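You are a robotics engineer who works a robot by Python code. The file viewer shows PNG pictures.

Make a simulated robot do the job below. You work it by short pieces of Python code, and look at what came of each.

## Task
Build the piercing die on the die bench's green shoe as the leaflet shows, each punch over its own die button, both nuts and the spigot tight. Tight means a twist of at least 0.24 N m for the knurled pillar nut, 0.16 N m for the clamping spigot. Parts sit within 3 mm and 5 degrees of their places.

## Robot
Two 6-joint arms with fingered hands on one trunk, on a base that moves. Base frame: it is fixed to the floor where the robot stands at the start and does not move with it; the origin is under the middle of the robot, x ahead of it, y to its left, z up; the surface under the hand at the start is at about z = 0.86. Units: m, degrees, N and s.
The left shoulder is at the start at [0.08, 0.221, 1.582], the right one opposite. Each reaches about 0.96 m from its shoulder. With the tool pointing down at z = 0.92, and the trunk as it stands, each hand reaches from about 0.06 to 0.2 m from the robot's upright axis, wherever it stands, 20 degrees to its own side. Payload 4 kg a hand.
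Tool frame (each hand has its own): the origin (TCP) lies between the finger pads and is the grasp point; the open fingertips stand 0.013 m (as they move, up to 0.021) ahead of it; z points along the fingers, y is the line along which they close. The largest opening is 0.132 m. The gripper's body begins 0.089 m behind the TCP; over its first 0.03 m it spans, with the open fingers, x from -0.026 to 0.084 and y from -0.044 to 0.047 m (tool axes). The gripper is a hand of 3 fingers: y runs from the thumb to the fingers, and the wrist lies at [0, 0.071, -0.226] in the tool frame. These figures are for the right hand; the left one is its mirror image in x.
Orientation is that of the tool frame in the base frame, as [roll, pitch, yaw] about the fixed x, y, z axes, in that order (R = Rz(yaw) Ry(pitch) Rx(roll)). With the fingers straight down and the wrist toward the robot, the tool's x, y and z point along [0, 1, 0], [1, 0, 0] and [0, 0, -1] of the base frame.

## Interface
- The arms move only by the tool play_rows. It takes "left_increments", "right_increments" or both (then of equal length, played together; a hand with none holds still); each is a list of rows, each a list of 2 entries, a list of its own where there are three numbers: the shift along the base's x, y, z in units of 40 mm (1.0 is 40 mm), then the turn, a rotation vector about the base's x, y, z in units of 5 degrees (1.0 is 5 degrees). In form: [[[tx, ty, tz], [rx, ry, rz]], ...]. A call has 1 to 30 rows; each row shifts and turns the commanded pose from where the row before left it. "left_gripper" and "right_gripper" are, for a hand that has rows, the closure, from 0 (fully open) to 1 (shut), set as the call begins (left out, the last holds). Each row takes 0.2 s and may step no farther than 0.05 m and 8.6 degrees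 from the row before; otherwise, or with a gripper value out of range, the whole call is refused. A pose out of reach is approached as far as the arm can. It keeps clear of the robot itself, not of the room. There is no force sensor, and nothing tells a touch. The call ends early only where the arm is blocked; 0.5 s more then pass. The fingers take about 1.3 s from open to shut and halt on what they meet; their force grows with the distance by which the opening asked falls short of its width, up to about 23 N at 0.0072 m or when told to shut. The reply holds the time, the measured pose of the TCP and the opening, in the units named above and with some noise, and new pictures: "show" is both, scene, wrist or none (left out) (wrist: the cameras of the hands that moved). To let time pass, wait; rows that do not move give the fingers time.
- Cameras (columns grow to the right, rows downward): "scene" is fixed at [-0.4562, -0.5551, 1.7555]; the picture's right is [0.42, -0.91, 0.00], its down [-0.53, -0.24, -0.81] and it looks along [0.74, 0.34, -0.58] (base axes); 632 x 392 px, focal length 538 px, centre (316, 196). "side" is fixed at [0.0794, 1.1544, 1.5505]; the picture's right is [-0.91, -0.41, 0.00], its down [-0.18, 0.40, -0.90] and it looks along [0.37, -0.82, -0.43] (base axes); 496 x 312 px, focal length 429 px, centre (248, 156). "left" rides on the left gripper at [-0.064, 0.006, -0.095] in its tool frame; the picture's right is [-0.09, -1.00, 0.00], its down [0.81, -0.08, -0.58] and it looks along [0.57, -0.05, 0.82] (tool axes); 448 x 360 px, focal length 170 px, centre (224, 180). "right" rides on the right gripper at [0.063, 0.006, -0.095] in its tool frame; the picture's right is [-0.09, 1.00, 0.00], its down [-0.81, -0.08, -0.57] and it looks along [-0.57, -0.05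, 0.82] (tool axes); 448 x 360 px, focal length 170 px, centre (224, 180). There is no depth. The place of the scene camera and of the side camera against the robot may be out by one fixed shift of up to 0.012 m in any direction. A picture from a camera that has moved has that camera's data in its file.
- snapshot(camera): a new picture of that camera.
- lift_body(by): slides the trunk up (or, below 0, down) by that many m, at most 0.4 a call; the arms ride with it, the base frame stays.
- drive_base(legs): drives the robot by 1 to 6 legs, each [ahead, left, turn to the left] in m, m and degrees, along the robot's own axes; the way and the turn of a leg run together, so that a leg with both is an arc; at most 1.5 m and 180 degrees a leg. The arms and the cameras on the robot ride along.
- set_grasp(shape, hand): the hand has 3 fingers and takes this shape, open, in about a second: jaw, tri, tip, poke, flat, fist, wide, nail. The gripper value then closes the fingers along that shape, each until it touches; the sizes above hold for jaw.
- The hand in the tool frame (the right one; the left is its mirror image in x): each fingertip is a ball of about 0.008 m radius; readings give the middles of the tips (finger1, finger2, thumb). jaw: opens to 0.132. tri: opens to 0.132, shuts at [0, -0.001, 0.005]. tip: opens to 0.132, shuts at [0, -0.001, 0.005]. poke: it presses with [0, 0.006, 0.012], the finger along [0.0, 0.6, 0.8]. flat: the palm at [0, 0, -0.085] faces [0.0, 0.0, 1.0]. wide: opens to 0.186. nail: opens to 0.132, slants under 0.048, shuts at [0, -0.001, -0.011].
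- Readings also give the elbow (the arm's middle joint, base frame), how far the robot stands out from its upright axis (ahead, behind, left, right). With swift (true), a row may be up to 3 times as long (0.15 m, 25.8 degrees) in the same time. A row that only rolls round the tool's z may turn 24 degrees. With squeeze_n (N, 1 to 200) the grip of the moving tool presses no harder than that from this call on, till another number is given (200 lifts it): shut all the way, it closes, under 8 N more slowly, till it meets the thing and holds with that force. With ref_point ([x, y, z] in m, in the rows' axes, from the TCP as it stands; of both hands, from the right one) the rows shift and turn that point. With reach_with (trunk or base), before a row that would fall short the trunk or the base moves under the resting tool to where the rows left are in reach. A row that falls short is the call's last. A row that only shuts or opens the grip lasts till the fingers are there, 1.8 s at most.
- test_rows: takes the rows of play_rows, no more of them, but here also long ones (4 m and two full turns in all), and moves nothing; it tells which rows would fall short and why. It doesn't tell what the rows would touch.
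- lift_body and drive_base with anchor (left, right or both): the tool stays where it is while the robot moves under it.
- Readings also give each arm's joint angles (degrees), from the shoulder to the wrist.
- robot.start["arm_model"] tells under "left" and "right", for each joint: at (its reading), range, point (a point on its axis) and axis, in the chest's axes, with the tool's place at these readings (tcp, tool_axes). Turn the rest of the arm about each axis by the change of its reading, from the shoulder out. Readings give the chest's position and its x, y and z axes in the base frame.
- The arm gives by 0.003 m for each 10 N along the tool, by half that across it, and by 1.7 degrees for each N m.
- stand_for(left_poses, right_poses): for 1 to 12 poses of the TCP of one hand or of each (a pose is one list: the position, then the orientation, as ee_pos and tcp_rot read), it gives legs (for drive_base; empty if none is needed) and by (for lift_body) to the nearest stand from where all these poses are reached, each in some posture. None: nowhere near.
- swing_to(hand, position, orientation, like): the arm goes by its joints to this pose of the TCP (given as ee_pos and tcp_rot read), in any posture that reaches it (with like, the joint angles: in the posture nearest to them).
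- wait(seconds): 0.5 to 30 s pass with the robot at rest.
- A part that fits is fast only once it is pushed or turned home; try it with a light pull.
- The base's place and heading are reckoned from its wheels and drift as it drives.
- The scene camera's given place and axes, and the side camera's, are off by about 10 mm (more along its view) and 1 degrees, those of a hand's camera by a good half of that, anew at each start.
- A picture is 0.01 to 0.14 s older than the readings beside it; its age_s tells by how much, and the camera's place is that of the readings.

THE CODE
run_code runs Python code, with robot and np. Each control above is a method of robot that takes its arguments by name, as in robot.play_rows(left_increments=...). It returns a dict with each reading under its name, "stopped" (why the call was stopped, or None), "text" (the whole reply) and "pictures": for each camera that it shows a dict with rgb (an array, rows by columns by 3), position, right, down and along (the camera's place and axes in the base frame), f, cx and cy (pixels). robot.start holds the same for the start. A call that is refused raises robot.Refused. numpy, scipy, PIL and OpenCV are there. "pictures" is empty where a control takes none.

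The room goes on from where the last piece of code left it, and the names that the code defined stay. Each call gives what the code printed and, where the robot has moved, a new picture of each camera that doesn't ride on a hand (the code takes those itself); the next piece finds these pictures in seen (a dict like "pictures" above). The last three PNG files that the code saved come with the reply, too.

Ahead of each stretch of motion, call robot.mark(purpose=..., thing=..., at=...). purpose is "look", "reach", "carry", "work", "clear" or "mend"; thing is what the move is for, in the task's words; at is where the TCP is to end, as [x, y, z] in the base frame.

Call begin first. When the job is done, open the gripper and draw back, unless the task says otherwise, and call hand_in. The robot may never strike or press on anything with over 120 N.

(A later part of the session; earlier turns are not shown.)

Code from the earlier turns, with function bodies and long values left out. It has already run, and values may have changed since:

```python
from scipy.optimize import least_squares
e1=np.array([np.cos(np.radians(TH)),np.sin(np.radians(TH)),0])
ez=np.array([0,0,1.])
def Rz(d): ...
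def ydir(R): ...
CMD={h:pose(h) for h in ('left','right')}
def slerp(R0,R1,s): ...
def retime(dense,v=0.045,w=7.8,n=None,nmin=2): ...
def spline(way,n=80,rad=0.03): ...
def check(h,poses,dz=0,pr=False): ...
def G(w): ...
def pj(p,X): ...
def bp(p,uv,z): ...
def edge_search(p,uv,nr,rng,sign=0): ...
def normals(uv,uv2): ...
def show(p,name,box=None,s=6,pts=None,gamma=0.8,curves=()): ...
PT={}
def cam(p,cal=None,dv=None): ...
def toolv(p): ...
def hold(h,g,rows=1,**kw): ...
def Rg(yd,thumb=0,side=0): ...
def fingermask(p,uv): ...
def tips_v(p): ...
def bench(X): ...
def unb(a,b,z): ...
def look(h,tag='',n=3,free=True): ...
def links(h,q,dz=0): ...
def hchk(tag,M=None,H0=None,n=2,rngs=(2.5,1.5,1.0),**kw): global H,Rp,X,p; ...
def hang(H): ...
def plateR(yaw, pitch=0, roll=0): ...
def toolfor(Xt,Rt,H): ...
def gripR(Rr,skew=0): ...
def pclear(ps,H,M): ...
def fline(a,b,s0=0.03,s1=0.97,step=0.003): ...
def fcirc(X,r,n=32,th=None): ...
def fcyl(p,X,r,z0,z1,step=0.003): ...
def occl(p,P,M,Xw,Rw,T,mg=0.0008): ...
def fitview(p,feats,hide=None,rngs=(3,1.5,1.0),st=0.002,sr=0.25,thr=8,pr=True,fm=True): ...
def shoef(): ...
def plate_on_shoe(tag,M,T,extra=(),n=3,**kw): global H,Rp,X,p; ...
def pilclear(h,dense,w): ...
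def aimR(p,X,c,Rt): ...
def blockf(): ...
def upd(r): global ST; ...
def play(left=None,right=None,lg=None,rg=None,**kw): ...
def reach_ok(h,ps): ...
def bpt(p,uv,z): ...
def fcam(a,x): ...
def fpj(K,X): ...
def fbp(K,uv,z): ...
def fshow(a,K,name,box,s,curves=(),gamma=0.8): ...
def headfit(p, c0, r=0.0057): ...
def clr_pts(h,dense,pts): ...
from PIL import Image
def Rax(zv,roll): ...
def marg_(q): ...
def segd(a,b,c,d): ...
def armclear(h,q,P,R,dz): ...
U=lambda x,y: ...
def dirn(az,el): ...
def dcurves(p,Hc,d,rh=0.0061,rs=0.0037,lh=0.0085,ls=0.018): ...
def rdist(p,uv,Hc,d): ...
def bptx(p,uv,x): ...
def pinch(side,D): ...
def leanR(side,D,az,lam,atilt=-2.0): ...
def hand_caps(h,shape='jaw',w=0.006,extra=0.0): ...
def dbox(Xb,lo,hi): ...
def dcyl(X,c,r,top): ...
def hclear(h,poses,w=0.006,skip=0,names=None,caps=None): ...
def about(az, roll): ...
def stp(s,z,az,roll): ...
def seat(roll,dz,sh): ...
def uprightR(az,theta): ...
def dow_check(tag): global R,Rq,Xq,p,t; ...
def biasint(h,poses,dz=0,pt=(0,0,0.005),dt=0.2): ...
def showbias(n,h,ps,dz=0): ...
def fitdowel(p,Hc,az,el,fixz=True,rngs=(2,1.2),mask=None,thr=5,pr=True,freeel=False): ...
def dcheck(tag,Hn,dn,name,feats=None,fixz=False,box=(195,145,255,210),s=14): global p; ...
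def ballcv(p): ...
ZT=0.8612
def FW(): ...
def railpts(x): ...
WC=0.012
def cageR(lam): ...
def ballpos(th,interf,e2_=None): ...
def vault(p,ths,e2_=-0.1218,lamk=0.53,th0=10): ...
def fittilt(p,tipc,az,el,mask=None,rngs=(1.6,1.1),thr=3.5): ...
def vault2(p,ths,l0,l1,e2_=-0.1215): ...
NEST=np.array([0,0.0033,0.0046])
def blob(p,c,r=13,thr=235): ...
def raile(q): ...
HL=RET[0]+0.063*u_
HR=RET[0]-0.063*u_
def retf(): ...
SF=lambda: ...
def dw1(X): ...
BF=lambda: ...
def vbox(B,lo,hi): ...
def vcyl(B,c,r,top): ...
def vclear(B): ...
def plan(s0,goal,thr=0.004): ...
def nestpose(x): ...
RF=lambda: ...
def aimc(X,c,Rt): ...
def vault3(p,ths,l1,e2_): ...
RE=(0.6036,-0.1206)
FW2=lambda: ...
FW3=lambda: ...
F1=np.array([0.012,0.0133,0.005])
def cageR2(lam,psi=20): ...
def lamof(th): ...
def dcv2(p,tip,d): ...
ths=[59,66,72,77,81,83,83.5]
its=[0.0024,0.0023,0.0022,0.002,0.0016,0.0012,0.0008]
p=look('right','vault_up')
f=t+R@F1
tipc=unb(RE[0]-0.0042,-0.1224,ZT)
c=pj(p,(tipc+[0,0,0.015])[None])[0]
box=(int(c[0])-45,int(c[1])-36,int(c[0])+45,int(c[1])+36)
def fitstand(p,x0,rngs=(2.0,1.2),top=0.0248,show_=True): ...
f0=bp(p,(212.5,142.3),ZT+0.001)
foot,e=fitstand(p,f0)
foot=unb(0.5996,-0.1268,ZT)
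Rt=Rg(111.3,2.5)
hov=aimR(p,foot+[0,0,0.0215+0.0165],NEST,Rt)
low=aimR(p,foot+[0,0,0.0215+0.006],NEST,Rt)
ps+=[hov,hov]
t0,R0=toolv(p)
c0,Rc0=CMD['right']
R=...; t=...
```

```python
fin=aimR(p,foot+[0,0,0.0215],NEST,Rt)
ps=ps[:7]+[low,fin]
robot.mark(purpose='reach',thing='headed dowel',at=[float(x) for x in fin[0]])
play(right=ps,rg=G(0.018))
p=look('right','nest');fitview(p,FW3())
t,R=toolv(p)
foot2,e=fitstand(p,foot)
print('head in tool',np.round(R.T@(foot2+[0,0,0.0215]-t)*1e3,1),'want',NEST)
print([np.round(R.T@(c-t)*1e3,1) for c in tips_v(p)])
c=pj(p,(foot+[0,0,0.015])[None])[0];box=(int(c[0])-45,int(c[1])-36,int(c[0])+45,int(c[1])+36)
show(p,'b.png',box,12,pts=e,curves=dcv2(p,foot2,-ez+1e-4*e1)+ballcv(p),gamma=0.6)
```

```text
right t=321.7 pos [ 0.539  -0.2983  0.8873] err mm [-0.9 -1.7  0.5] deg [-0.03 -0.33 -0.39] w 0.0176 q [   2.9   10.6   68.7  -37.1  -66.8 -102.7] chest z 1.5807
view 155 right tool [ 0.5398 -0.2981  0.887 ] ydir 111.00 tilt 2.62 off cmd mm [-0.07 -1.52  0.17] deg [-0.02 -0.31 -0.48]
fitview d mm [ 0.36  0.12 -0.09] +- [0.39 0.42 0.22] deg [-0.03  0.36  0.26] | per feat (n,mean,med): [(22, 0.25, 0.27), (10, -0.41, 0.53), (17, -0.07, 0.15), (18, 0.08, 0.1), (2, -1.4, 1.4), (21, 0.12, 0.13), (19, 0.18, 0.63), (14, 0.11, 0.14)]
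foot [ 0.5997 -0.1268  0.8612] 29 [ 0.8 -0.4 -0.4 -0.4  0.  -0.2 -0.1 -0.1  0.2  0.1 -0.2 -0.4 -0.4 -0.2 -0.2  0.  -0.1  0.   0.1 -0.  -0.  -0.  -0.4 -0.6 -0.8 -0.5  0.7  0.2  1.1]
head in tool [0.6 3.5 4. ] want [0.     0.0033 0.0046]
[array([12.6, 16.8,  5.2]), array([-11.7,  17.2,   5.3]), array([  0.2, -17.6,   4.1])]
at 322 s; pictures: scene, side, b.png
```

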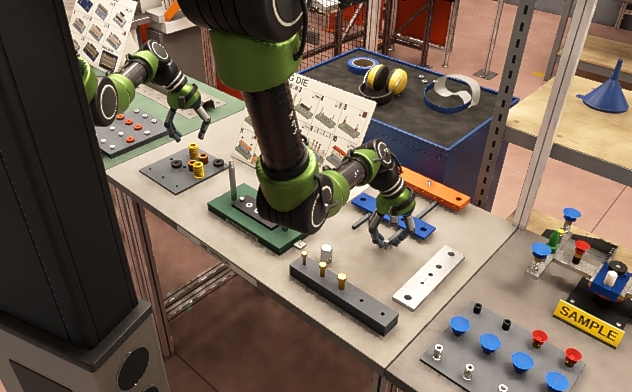

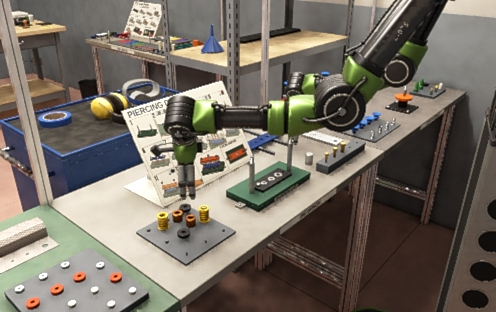

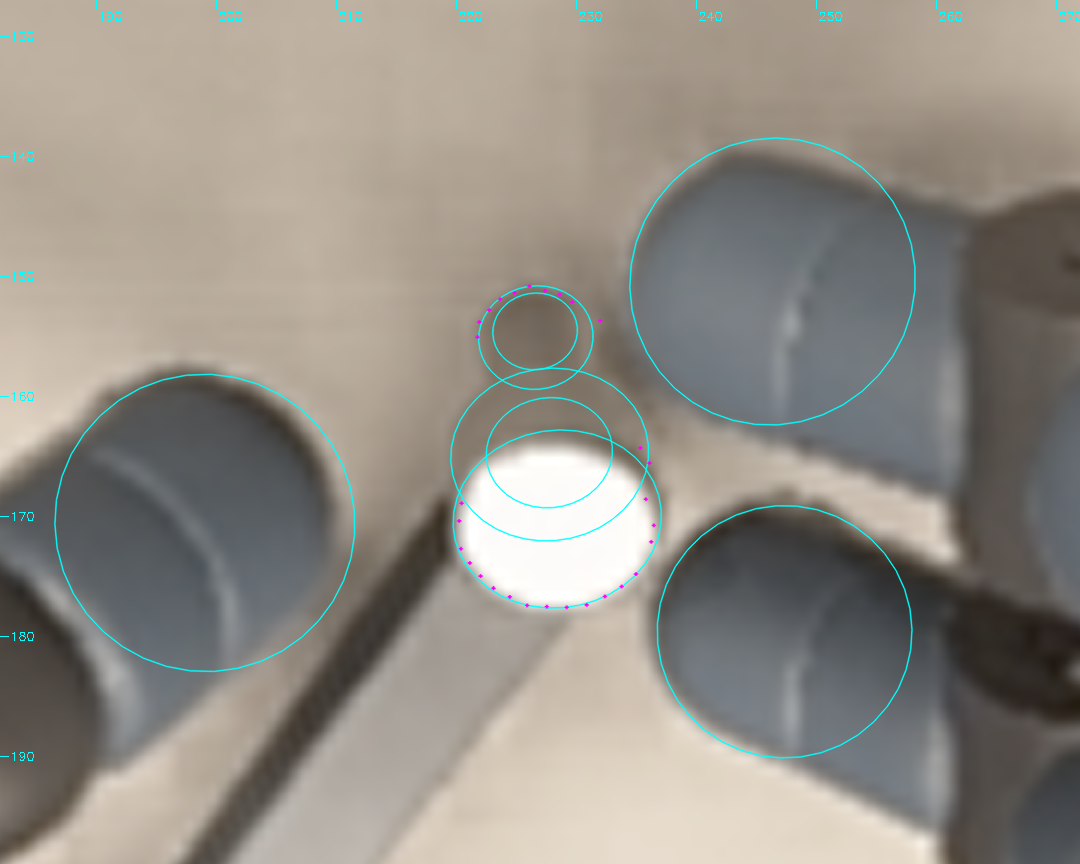

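```python
robot.mark(purpose='carry',thing='headed dowel',at=[float(HR[0]),float(HR[1]),0.917])
tip_before=R.T@(foot2-t);print('tip in tool before',np.round(tip_before*1e3,1))
hold('right',1.0,squeeze_n=4)
p=look('right','nest_closed');fitview(p,FW3());t,R=toolv(p)
foot3,e=fitstand(p,foot2)
print('tip in tool',np.round(R.T@(foot3-t)*1e3,1))
print([np.round(R.T@(c-t)*1e3,1) for c in tips_v(p)])
show(p,'b.png',box,12,pts=e,curves=dcv2(p,foot3,-ez+1e-4*e1),gamma=0.6)
print(HR,bench(HR),PT['DR'],bench(PT['DR']))
```

```text
tip in tool before [ 0.5  2.5 25.5]
right t=322.9 pos [ 0.5388 -0.2984  0.887 ] err mm [-1.1 -1.8  0.2] deg [-0.03 -0.33 -0.39] w 0.0016 q [   2.9   10.5   68.7  -37.1  -66.8 -102.7] chest z 1.5807
view 156 right tool [ 0.5396 -0.2982  0.8867] ydir 111.01 tilt 2.62 off cmd mm [-0.27 -1.62 -0.13] deg [-0.02 -0.31 -0.48]
fitview d mm [ 0.17  0.11 -0.22] +- [0.43 0.46 0.23] deg [-0.07  0.35  0.31] | per feat (n,mean,med): [(22, 0.22, 0.48), (11, -0.28, 0.25), (15, -0.06, 0.13), (12, 0.08, 0.09), (21, 0.11, 0.13), (20, 0.15, 0.63), (14, 0.08, 0.2)]
foot [ 0.5991 -0.1267  0.8612] 1 [-0.]
tip in tool [ 0.5  3.  25.1]
[array([12.2,  9.4,  5.2]), array([-11.9,   8.7,   6. ]), array([ -0.3, -10. ,   2.9])]
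[ 0.4796 -0.0219  0.8938] [0.4655 0.1175 0.8938] [ 0.4785 -0.0222  0.8845] [0.4645 0.1169 0.8845]
at 323 s; pictures: scene, side, b.png
```

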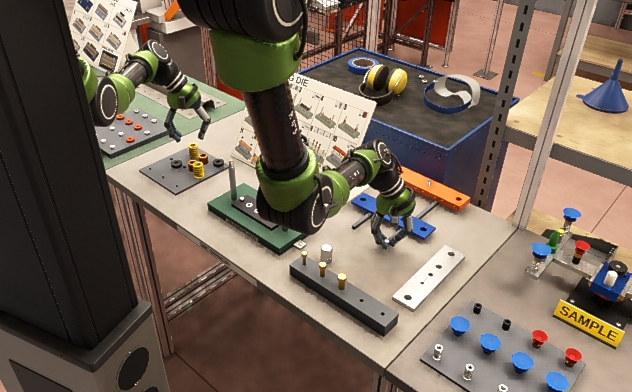

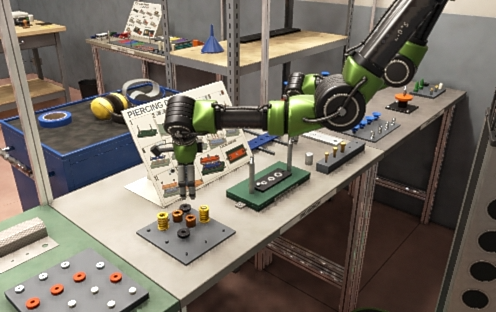

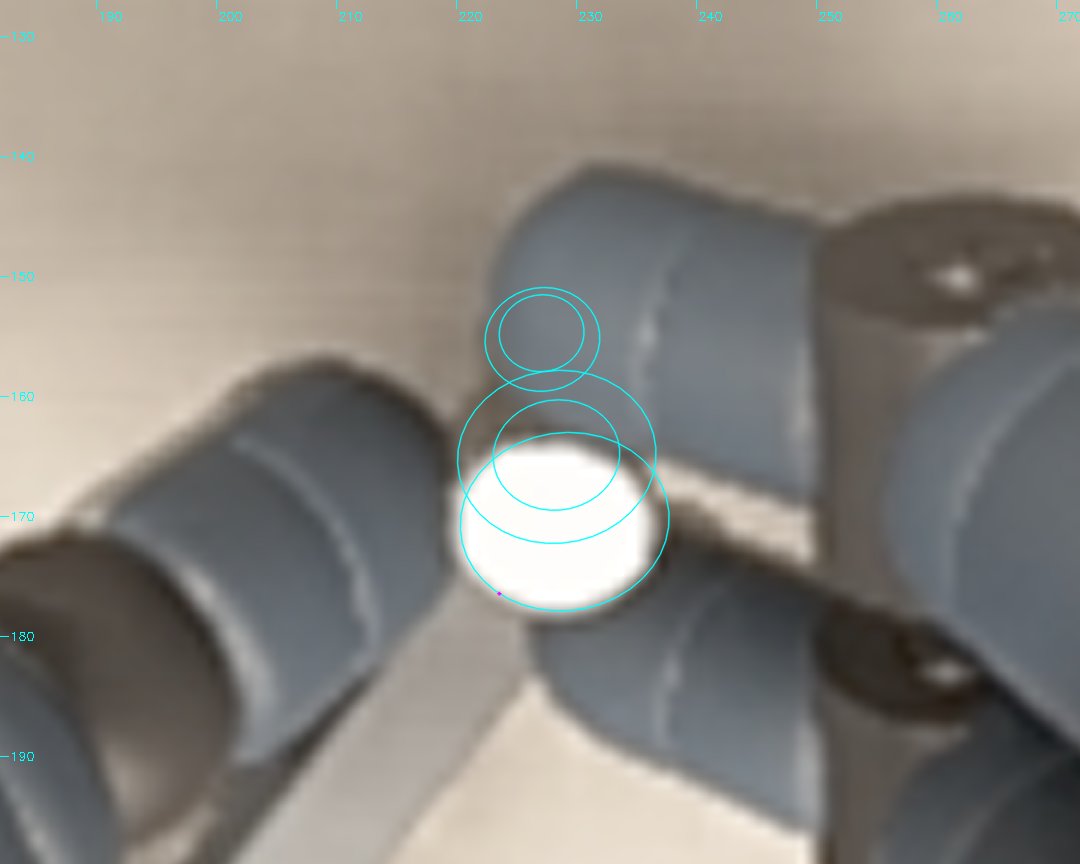

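```python
TIP2=np.array([0.0005,0.0025,0.0255]);R_grip=R.copy()
dtool=R.T@(-ez);print('dowel axis in tool',np.round(dtool,3))
def upright(yd):
    # orientation with the held dowel vertical
    return Rz(yd-111.0)@R_grip
t0=CMD['right'][0];off=t0-t
def at(tip,yd): 
    Rr=upright(yd);return (np.asarray(tip)-Rr@TIP2+off*np.array([0.5,0.5,0.5]),Rr)
way=[(t0+[0,0,0.02],CMD['right'][1]),at(unb(0.592,-0.09,0.915),115),at(unb(0.565,0.02,0.92),135),at(unb(0.545,0.10,0.92),148),at(unb(0.50,0.1215,0.912),150),at(unb(0.4655,0.1175,0.9025),150)]
ps=retime(spline([CMD['right']]+way,rad=0.03),0.028,6)
ps=[(t0+[0,0,0.004],CMD['right'][1]),(t0+[0,0,0.012],CMD['right'][1])]+ps[1:]
print(len(ps),reach_ok('right',ps),check('right',ps));print(hclear('right',ps,w=0.002))
for q in ps:print(np.round(bench(q[0]),4),round(ydir(q[1]),1))
fin=at(unb(0.4655,0.1175,0.8938-0.005),150);print(fin[0],hclear('right',[fin],w=0.016))
```

```text
dowel axis in tool [-0.005 -0.047  0.999]
16 True 40.48001831092691
{'rail': (np.float64(6.5), 18), 'PR': (np.float64(7.9), 0), 'table': (np.float64(16.4), 36), 'ret': (np.float64(20.9), 36)}
[ 0.6025 -0.1281  0.8908] 111.5
[ 0.6025 -0.1281  0.8988] 111.5
[ 0.6009 -0.12    0.9136] 112.3
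[ 0.597  -0.1009  0.931 ] 114.4
[ 0.5917 -0.0771  0.9403] 118.0
[ 0.5857 -0.0518  0.9425] 122.5
[ 0.5796 -0.0263  0.9437] 127.1
[ 0.5736 -0.0008  0.9448] 131.6
[0.5675 0.0247 0.9455] 136.0
[0.5613 0.0501 0.9457] 140.2
[0.5549 0.0755 0.9457] 144.3
[0.5431 0.0987 0.9445] 147.8
[0.522  0.1133 0.9409] 149.5
[0.4974 0.1203 0.9358] 150.2
[0.4787 0.1191 0.9308] 150.3
[0.4694 0.118  0.9282] 150.3
[ 0.4835 -0.0226  0.9145] {'ret': (np.float64(6.9), 36), 'PR': (np.float64(9.8), 54), 'shoe': (np.float64(16.2), 36)}
at 323 s; pictures: scene, side
```

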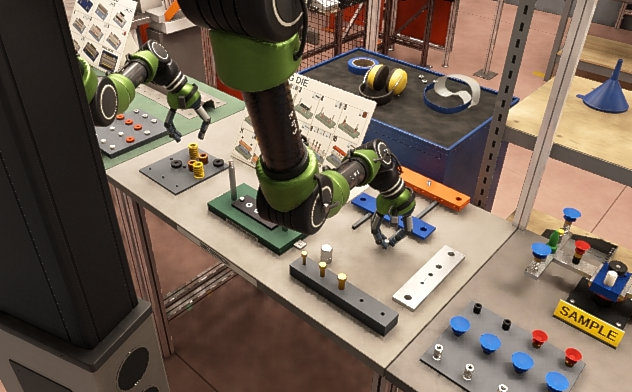

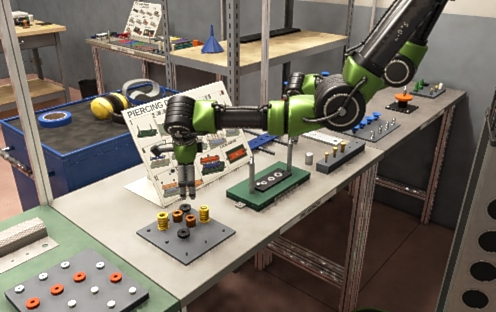

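```python
print([hclear('right',[q],w=0.002,names=['PR']).get('PR') for q in ps[8:]])
play(right=ps)
p=look('right','hoverHR'); fitview(p,SF()); t,R=toolv(p)
tip=t+R@TIP2;print('tip',np.round(bench(tip),4),'hole',bench(HR),'axis',np.round(bench(R@dtool),3))
c=pj(p,tip[None])[0];box=(int(c[0])-60,int(c[1])-48,int(c[0])+60,int(c[1])+48)
a=np.linspace(0,2*np.pi,40);ring=lambda c,r:np.array(c)+r*np.c_[np.cos(a),np.sin(a),0*a]
show(p,'a.png');show(p,'b.png',box,9,curves=dcv2(p,tip,R@dtool)+[pj(p,ring(HR,0.0045))],gamma=0.6)
```

```text
[None, None, None, (np.float64(23.7), 11), (np.float64(12.4), 11), (np.float64(8.3), 15), (np.float64(8.3), 0), (np.float64(7.9), 0)]
right t=327.4 pos [ 0.4835 -0.0249  0.9298] err mm [-0.  -2.3  1.6] deg [-0.26 -0.4  -0.02] w 0.0026 q [ -33.1    5.5   82.1  -35.1  -71.8 -110.7] chest z 1.5801
view 157 right tool [ 0.4839 -0.0245  0.9294] ydir 150.26 tilt 2.23 off cmd mm [ 0.38 -1.92  1.19] deg [-0.19 -0.42 -0.05]
fitview d mm [-0.58  1.   -1.18] +- [0.48 0.48 0.24] deg [ 0.01 -0.04  0.01] | per feat (n,mean,med): [(43, 0.04, 0.11), (29, 0.01, 0.13), (27, 0.05, 0.12), (32, 0.05, 0.14), (13, 0.12, 0.15), (32, -0.21, 0.23), (11, -0.13, 0.14)]
tip [0.466  0.1173 0.9029] hole [0.4655 0.1175 0.8938] axis [ 0.008 -0.001 -1.   ]
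at 327 s; pictures: scene, side, a.png, b.png
```

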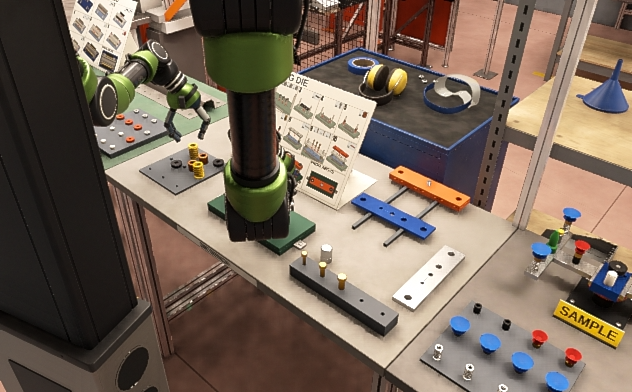

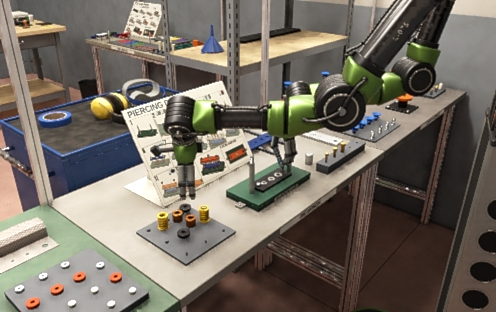

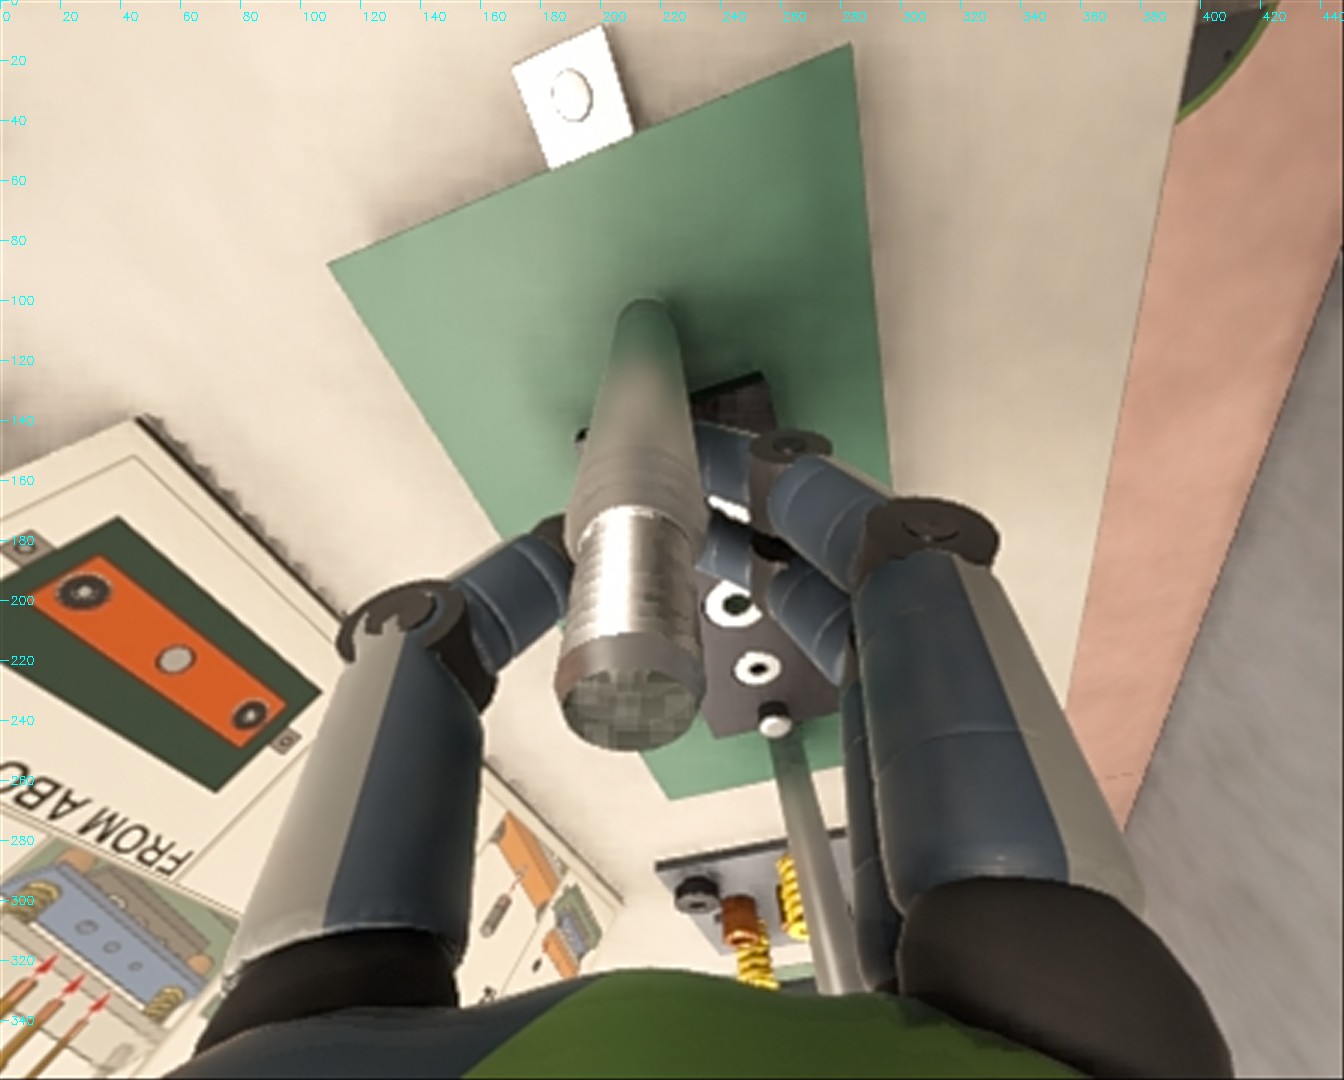

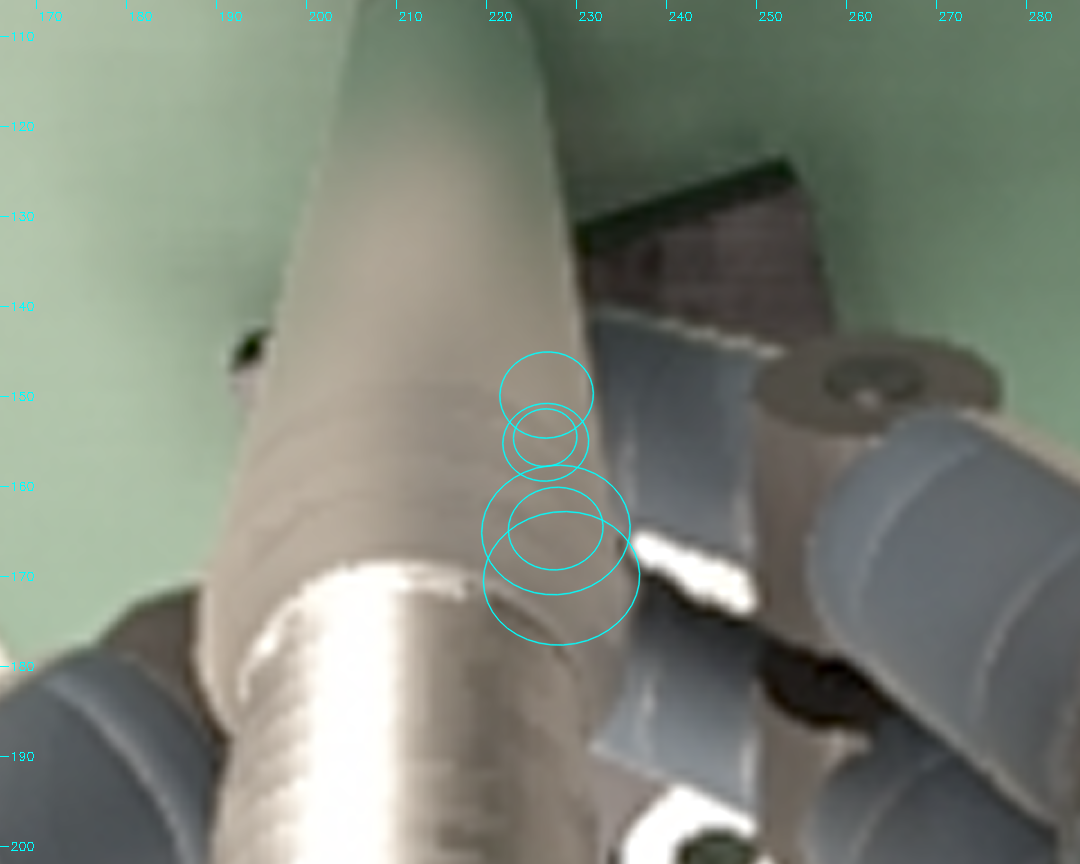

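```python
print([np.round(R.T@(c-t)*1e3,1) for c in tips_v(p)])
ims=[robot.snapshot(camera='side') for i in range(6)]
A=np.mean([im['pictures']['side']['rgb'].astype(float) for im in ims],0)
print([round(im['right_opening'],4) if 'right_opening' in im else None for im in ims], [k for k in ims[0] if 'right' in k])
crop=A[140:195,262:312];Image.fromarray(np.clip(255*(crop/255)**0.7,0,255).astype(np.uint8)).resize((1000,1100),Image.BICUBIC).save('a.png')
```

```text
[array([12.2,  9.4,  5.2]), array([-11.8,   8.6,   5.6]), array([-0.4, -9.4,  4. ])]
[None, None, None, None, None, None] []
at 327 s; pictures: a.png
```

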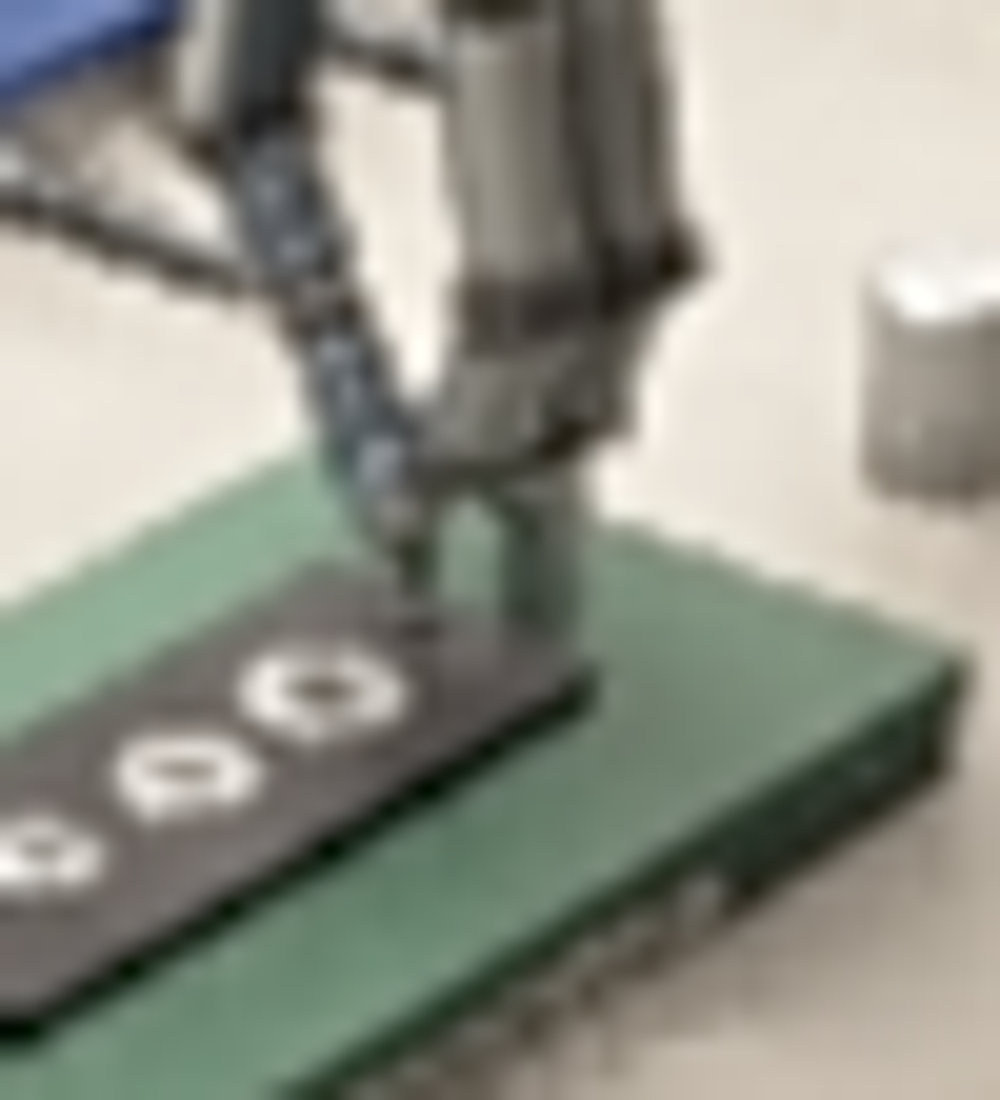

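```python
d=unb(0.4654,0.1174,0.8895)-tip;c0,R0=CMD['right'];print(d)
ps=[(c0+d*[1,1,0.3],R0),(c0+d*[1,1,0.55],R0),(c0+d*[1,1,0.78],R0),(c0+d,R0)]
assert reach_ok('right',ps)
play(right=ps)
p=look('right','inHR');fitview(p,SF());t,R=toolv(p)
tip=t+R@TIP2;print('tip',np.round(bench(tip),4),'hole',bench(HR),'axis',np.round(bench(R@dtool),3))
print([np.round(R.T@(c-t)*1e3,1) for c in tips_v(p)])
def sidecrop(name='a.png',box=(262,140,312,195),s=20,n=6,camn='side'):
    A=np.mean([robot.snapshot(camera=camn)['pictures'][camn]['rgb'].astype(float) for i in range(n)],0)
    crop=A[box[1]:box[3],box[0]:box[2]];Image.fromarray(np.clip(255*(crop/255)**0.7,0,255).astype(np.uint8)).resize((crop.shape[1]*s,crop.shape[0]*s),Image.BICUBIC).save(name);return A
A=sidecrop()
show(p,'b.png',box,9,curves=dcv2(p,tip,R@dtool)+[pj(p,ring(HR,0.0045))],gamma=0.6)
```

```text
[-0.0006  0.0003 -0.0134]
right t=328.5 pos [ 0.4813 -0.0233  0.9147] err mm [-1.6 -1.  -0.1] deg [-0.21 -0.31  0.08] w 0.0026 q [ -33.2    5.9   79.3  -35.6  -69.9 -109.1] chest z 1.5801
view 158 right tool [ 0.4817 -0.024   0.9147] ydir 150.37 tilt 2.30 off cmd mm [-1.22 -1.71 -0.19] deg [-0.2  -0.34  0.07]
fitview d mm [ 0.65  1.05 -0.47] +- [0.49 0.42 0.21] deg [-0.04 -0.05 -0.04] | per feat (n,mean,med): [(37, 0.04, 0.12), (27, 0.03, 0.13), (22, 0.03, 0.13), (32, 0.0, 0.12), (19, 0.04, 0.24), (32, -0.2, 0.18), (28, -0.17, 0.23)]
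tip [0.4651 0.1174 0.8888] hole [0.4655 0.1175 0.8938] axis [ 0.008 -0.002 -1.   ]
[array([12.2,  9.4,  5.2]), array([-11.8,   8.6,   5.6]), array([-0.4, -9.4,  4. ])]
at 328 s; pictures: scene, side, a.png, b.png
```

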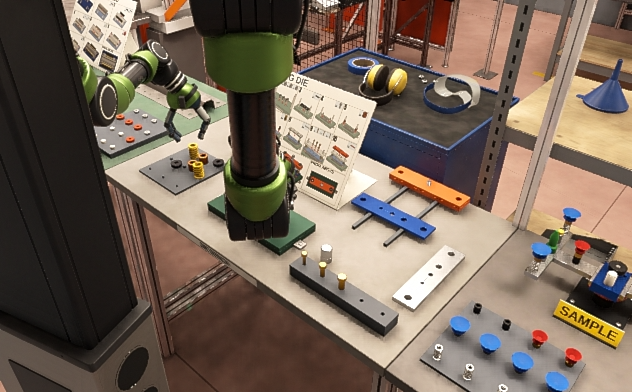

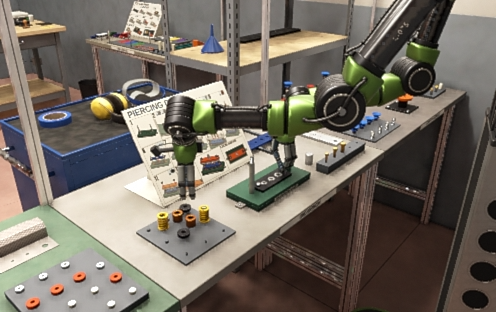

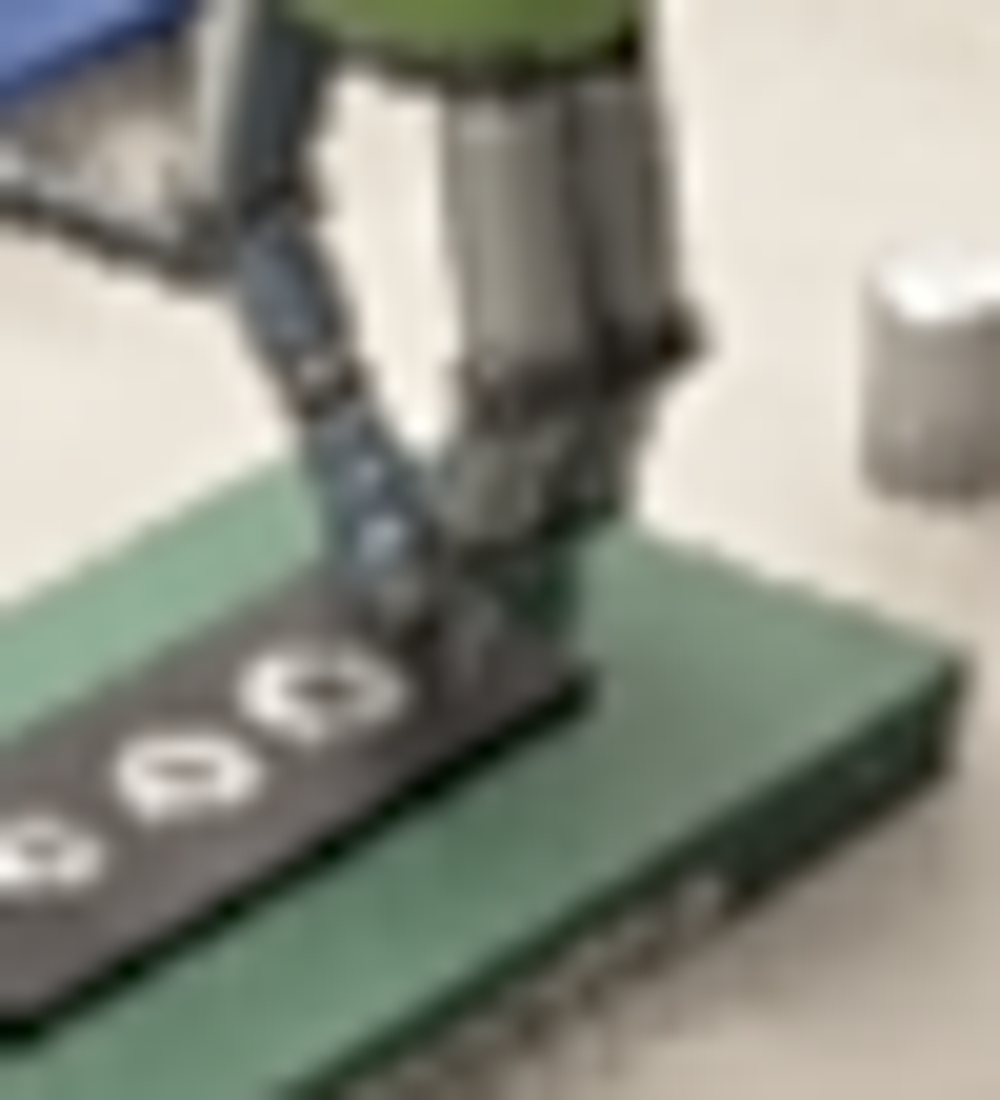

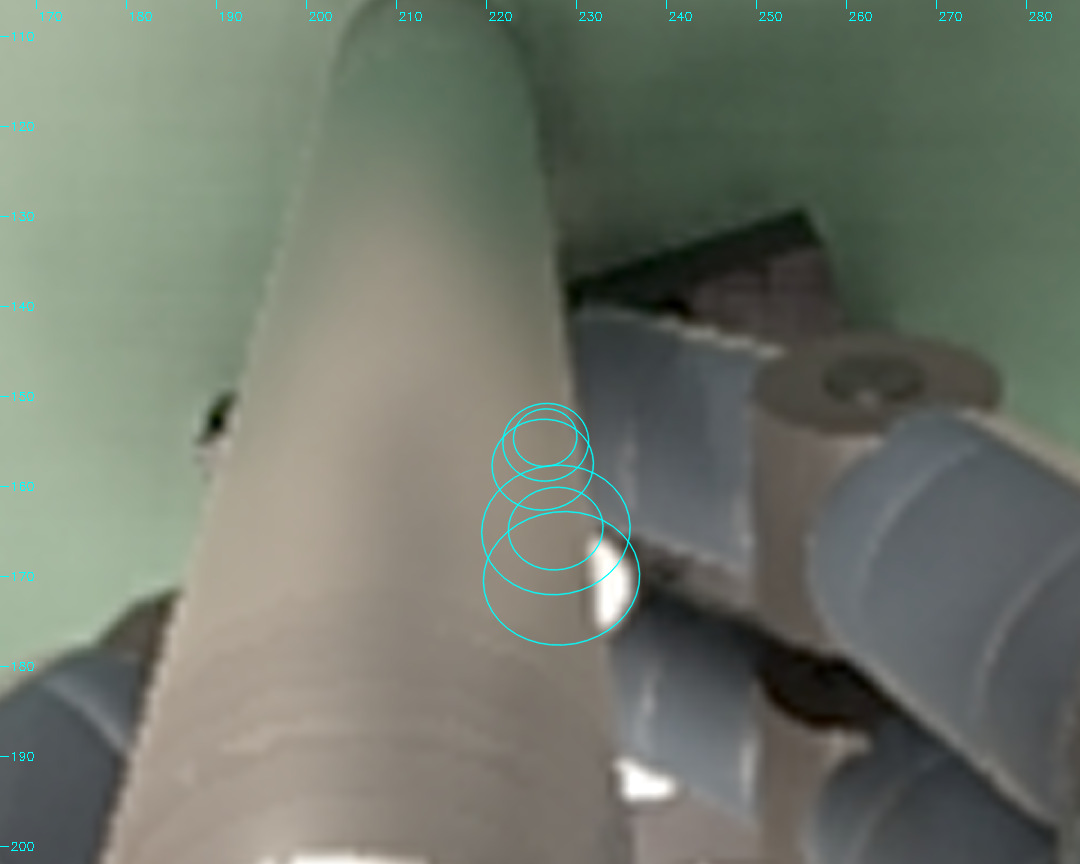

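```python
TH=np.array([0,-0.0167,0.004])
Rt=Rg(150.3,5)
robot.mark(purpose='work',thing='headed dowel',at=[float(x) for x in aimR(p,HR+[0,0,0.0098+0.0088],TH,Rt)[0]])
hold('right',G(0.016),squeeze_n=200)
p1=look('right','relHR');show(p1,'b.png',box,9,gamma=0.6)
A=sidecrop()
hv=aimR(p,HR+[0,0,0.0098+0.0088+0.009],TH,Rt);dn=aimR(p,HR+[0,0,0.0098+0.0088-0.004],TH,Rt)
print(hclear('right',[hv,dn],w=0.016),np.round(dn[0],4))
```

```text
right t=329.6 pos [ 0.4813 -0.0232  0.9148] err mm [-1.6 -0.9 -0. ] deg [-0.21 -0.31 -0.02] w 0.0151 q [ -33.2    5.9   79.3  -35.6  -69.9 -109.1] chest z 1.5801
view 159 right tool [ 0.4818 -0.0239  0.9147] ydir 150.32 tilt 2.29 off cmd mm [-1.17 -1.64 -0.14] deg [-0.19 -0.35  0.01]
{'PR': (np.float64(4.3), 55), 'ret': (np.float64(6.1), 36), 'shoe': (np.float64(15.4), 36)} [ 0.4659 -0.0131  0.9145]
at 330 s; pictures: scene, side, b.png, a.png
```

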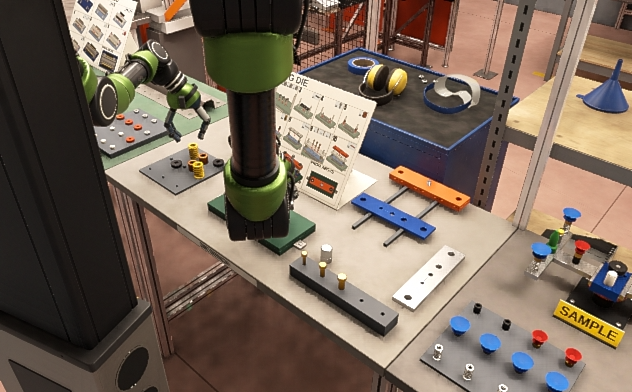

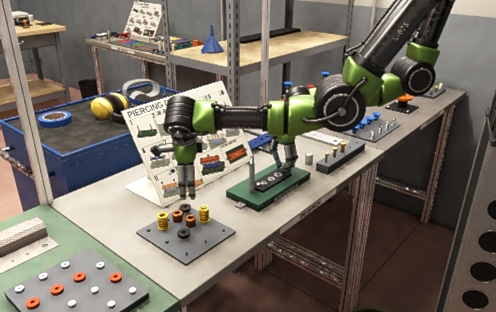

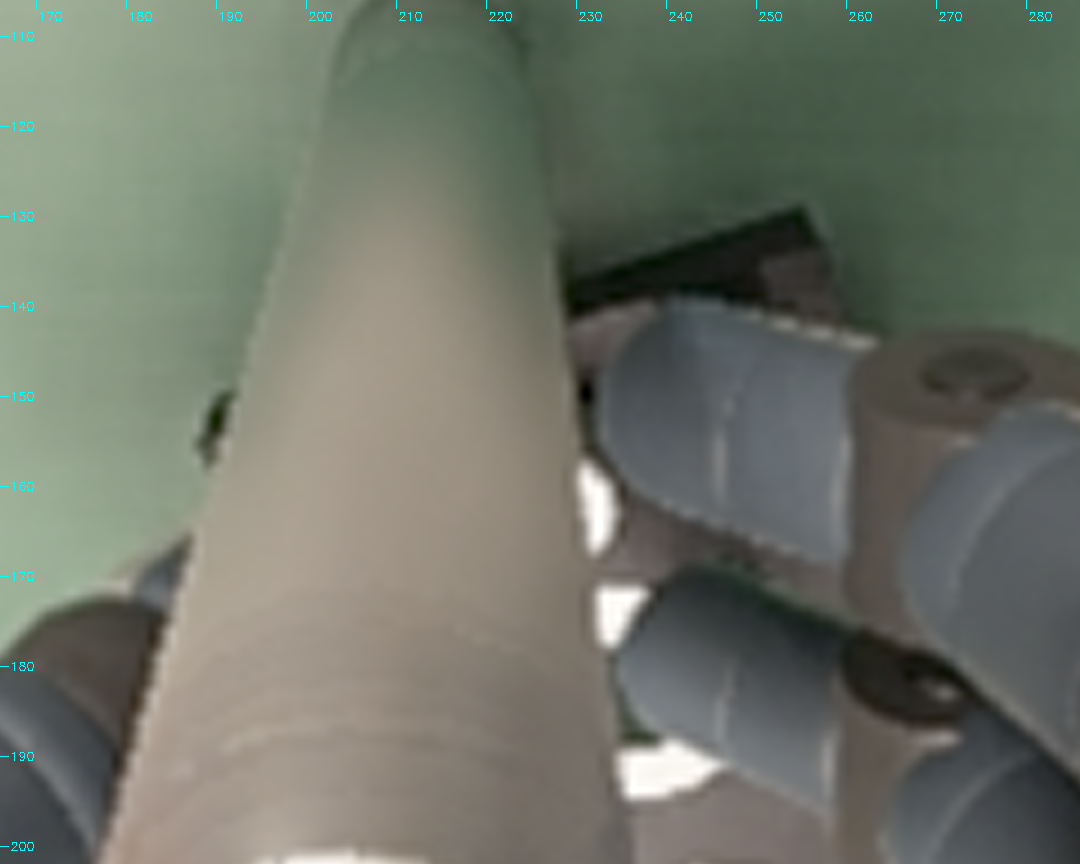

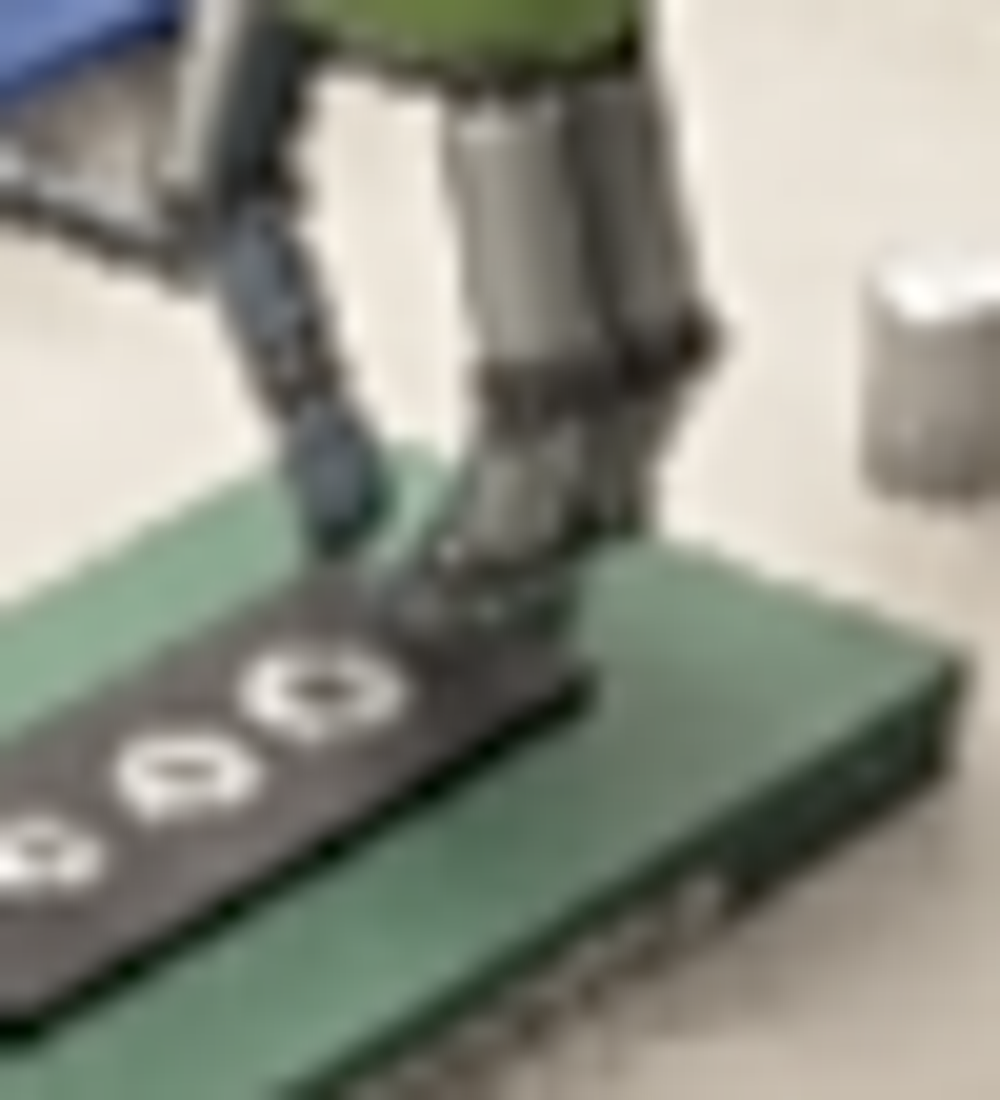

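```python
Rt=Rg(150.3,4,-6)
hv=aimR(p,HR+[0,0,0.0098+0.0088+0.007],TH,Rt);dn=aimR(p,HR+[0,0,0.0098+0.0088-0.004],TH,Rt)
c0,R0=CMD['right']
ps=[(c0+[0,0,0.008],slerp(R0,hv[1],0.4) if False else R0),((c0+hv[0])/2+[0,0,0.006],hv[1]),hv,((hv[0]+dn[0])/2,hv[1]),dn,dn]
print(hclear('right',ps,w=0.016),reach_ok('right',ps))
play(right=ps)
p=look('right','pressHR',free=False);fitview(p,SF());t,R=toolv(p)
print('thumb',np.round(bench(tips_v(p)[2]),4),'hole',bench(HR))
show(p,'b.png',(160,120,280,216),9,gamma=0.6)
```

```text
{'ret': (np.float64(6.1), 36), 'PR': (np.float64(12.2), 0), 'shoe': (np.float64(15.4), 36)} True
right t=331.4 pos [ 0.4669 -0.014   0.9206] err mm [ 0.8 -1.3  6.4] deg [-0.23 -0.76 -0.11] w 0.0152 q [ -36.1    8.5   76.8  -36.2  -76.3 -110.1] chest z 1.5798
view 160 right tool [ 0.467  -0.014   0.9198] ydir 149.98 tilt 6.83 off cmd mm [ 0.93 -1.31  5.65] deg [-0.23 -0.81 -0.25]
fitview d mm [ 0.02  1.29 -1.37] +- [0.39 0.39 0.3 ] deg [-0.04 -0.06 -0.08] | per feat (n,mean,med): [(59, 0.07, 0.13), (21, 0.01, 0.19), (30, 0.03, 0.13), (32, 0.05, 0.11), (32, 0.1, 0.14), (32, -0.3, 0.37), (32, -0.23, 0.24)]
thumb [0.4652 0.1185 0.9151] hole [0.4655 0.1175 0.8938]
at 331 s; pictures: scene, side, b.png
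```

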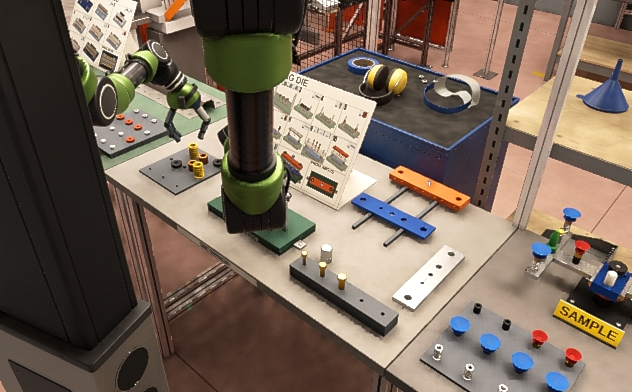

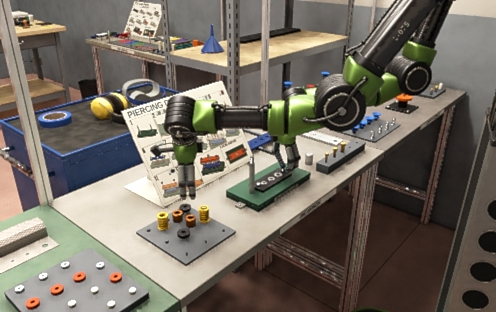

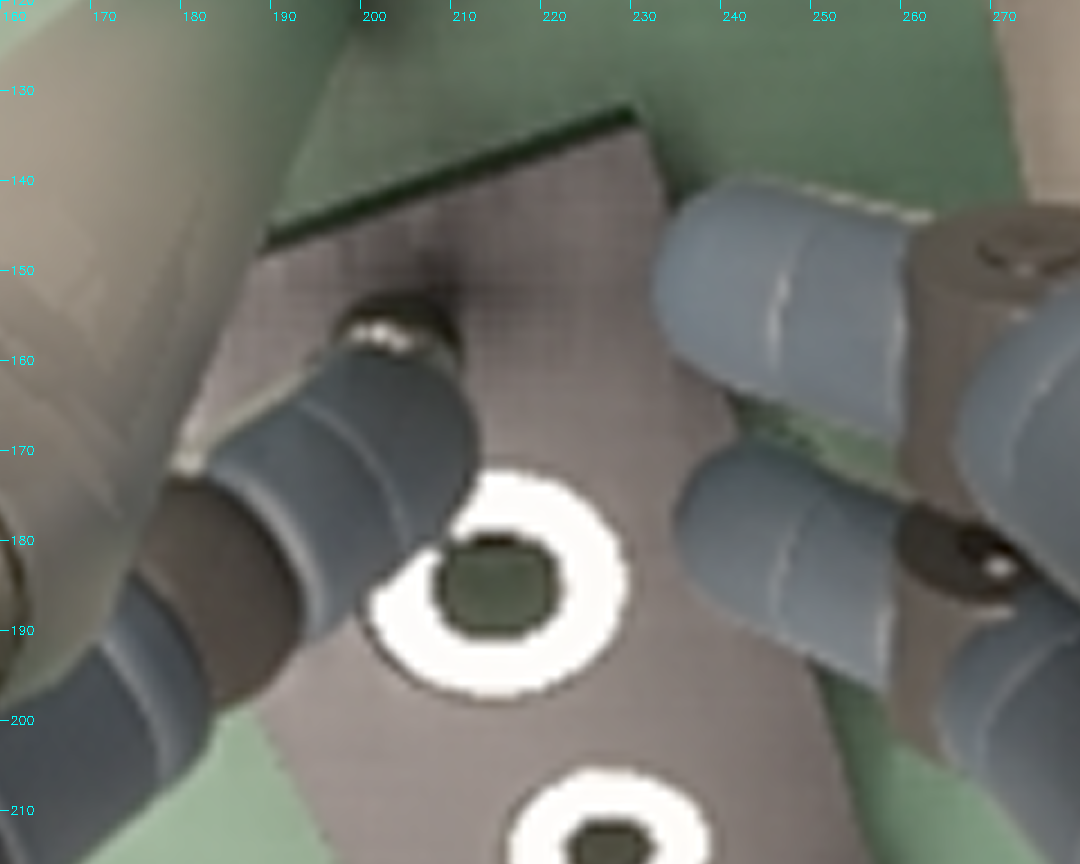

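```python
show(p,'b.png',(185,140,235,180),22,curves=[pj(p,ring(HR,0.0061)),pj(p,ring(HR+[0,0,0.008],0.0061)),pj(p,ring(HR+[0,0,0.009],0.0051))],gamma=0.6)
cL=pj(p,HL[None])[0];b2=(int(cL[0])-20,int(cL[1])-12,int(cL[0])+20,int(cL[1])+20)
show(p,'a.png',b2,22,curves=[pj(p,ring(HL,0.0061)),pj(p,ring(HL+[0,0,0.008],0.0061)),pj(p,ring(HL+[0,0,0.009],0.0051))],gamma=0.6)
```

```text
at 331 s; pictures: b.png, a.png
```

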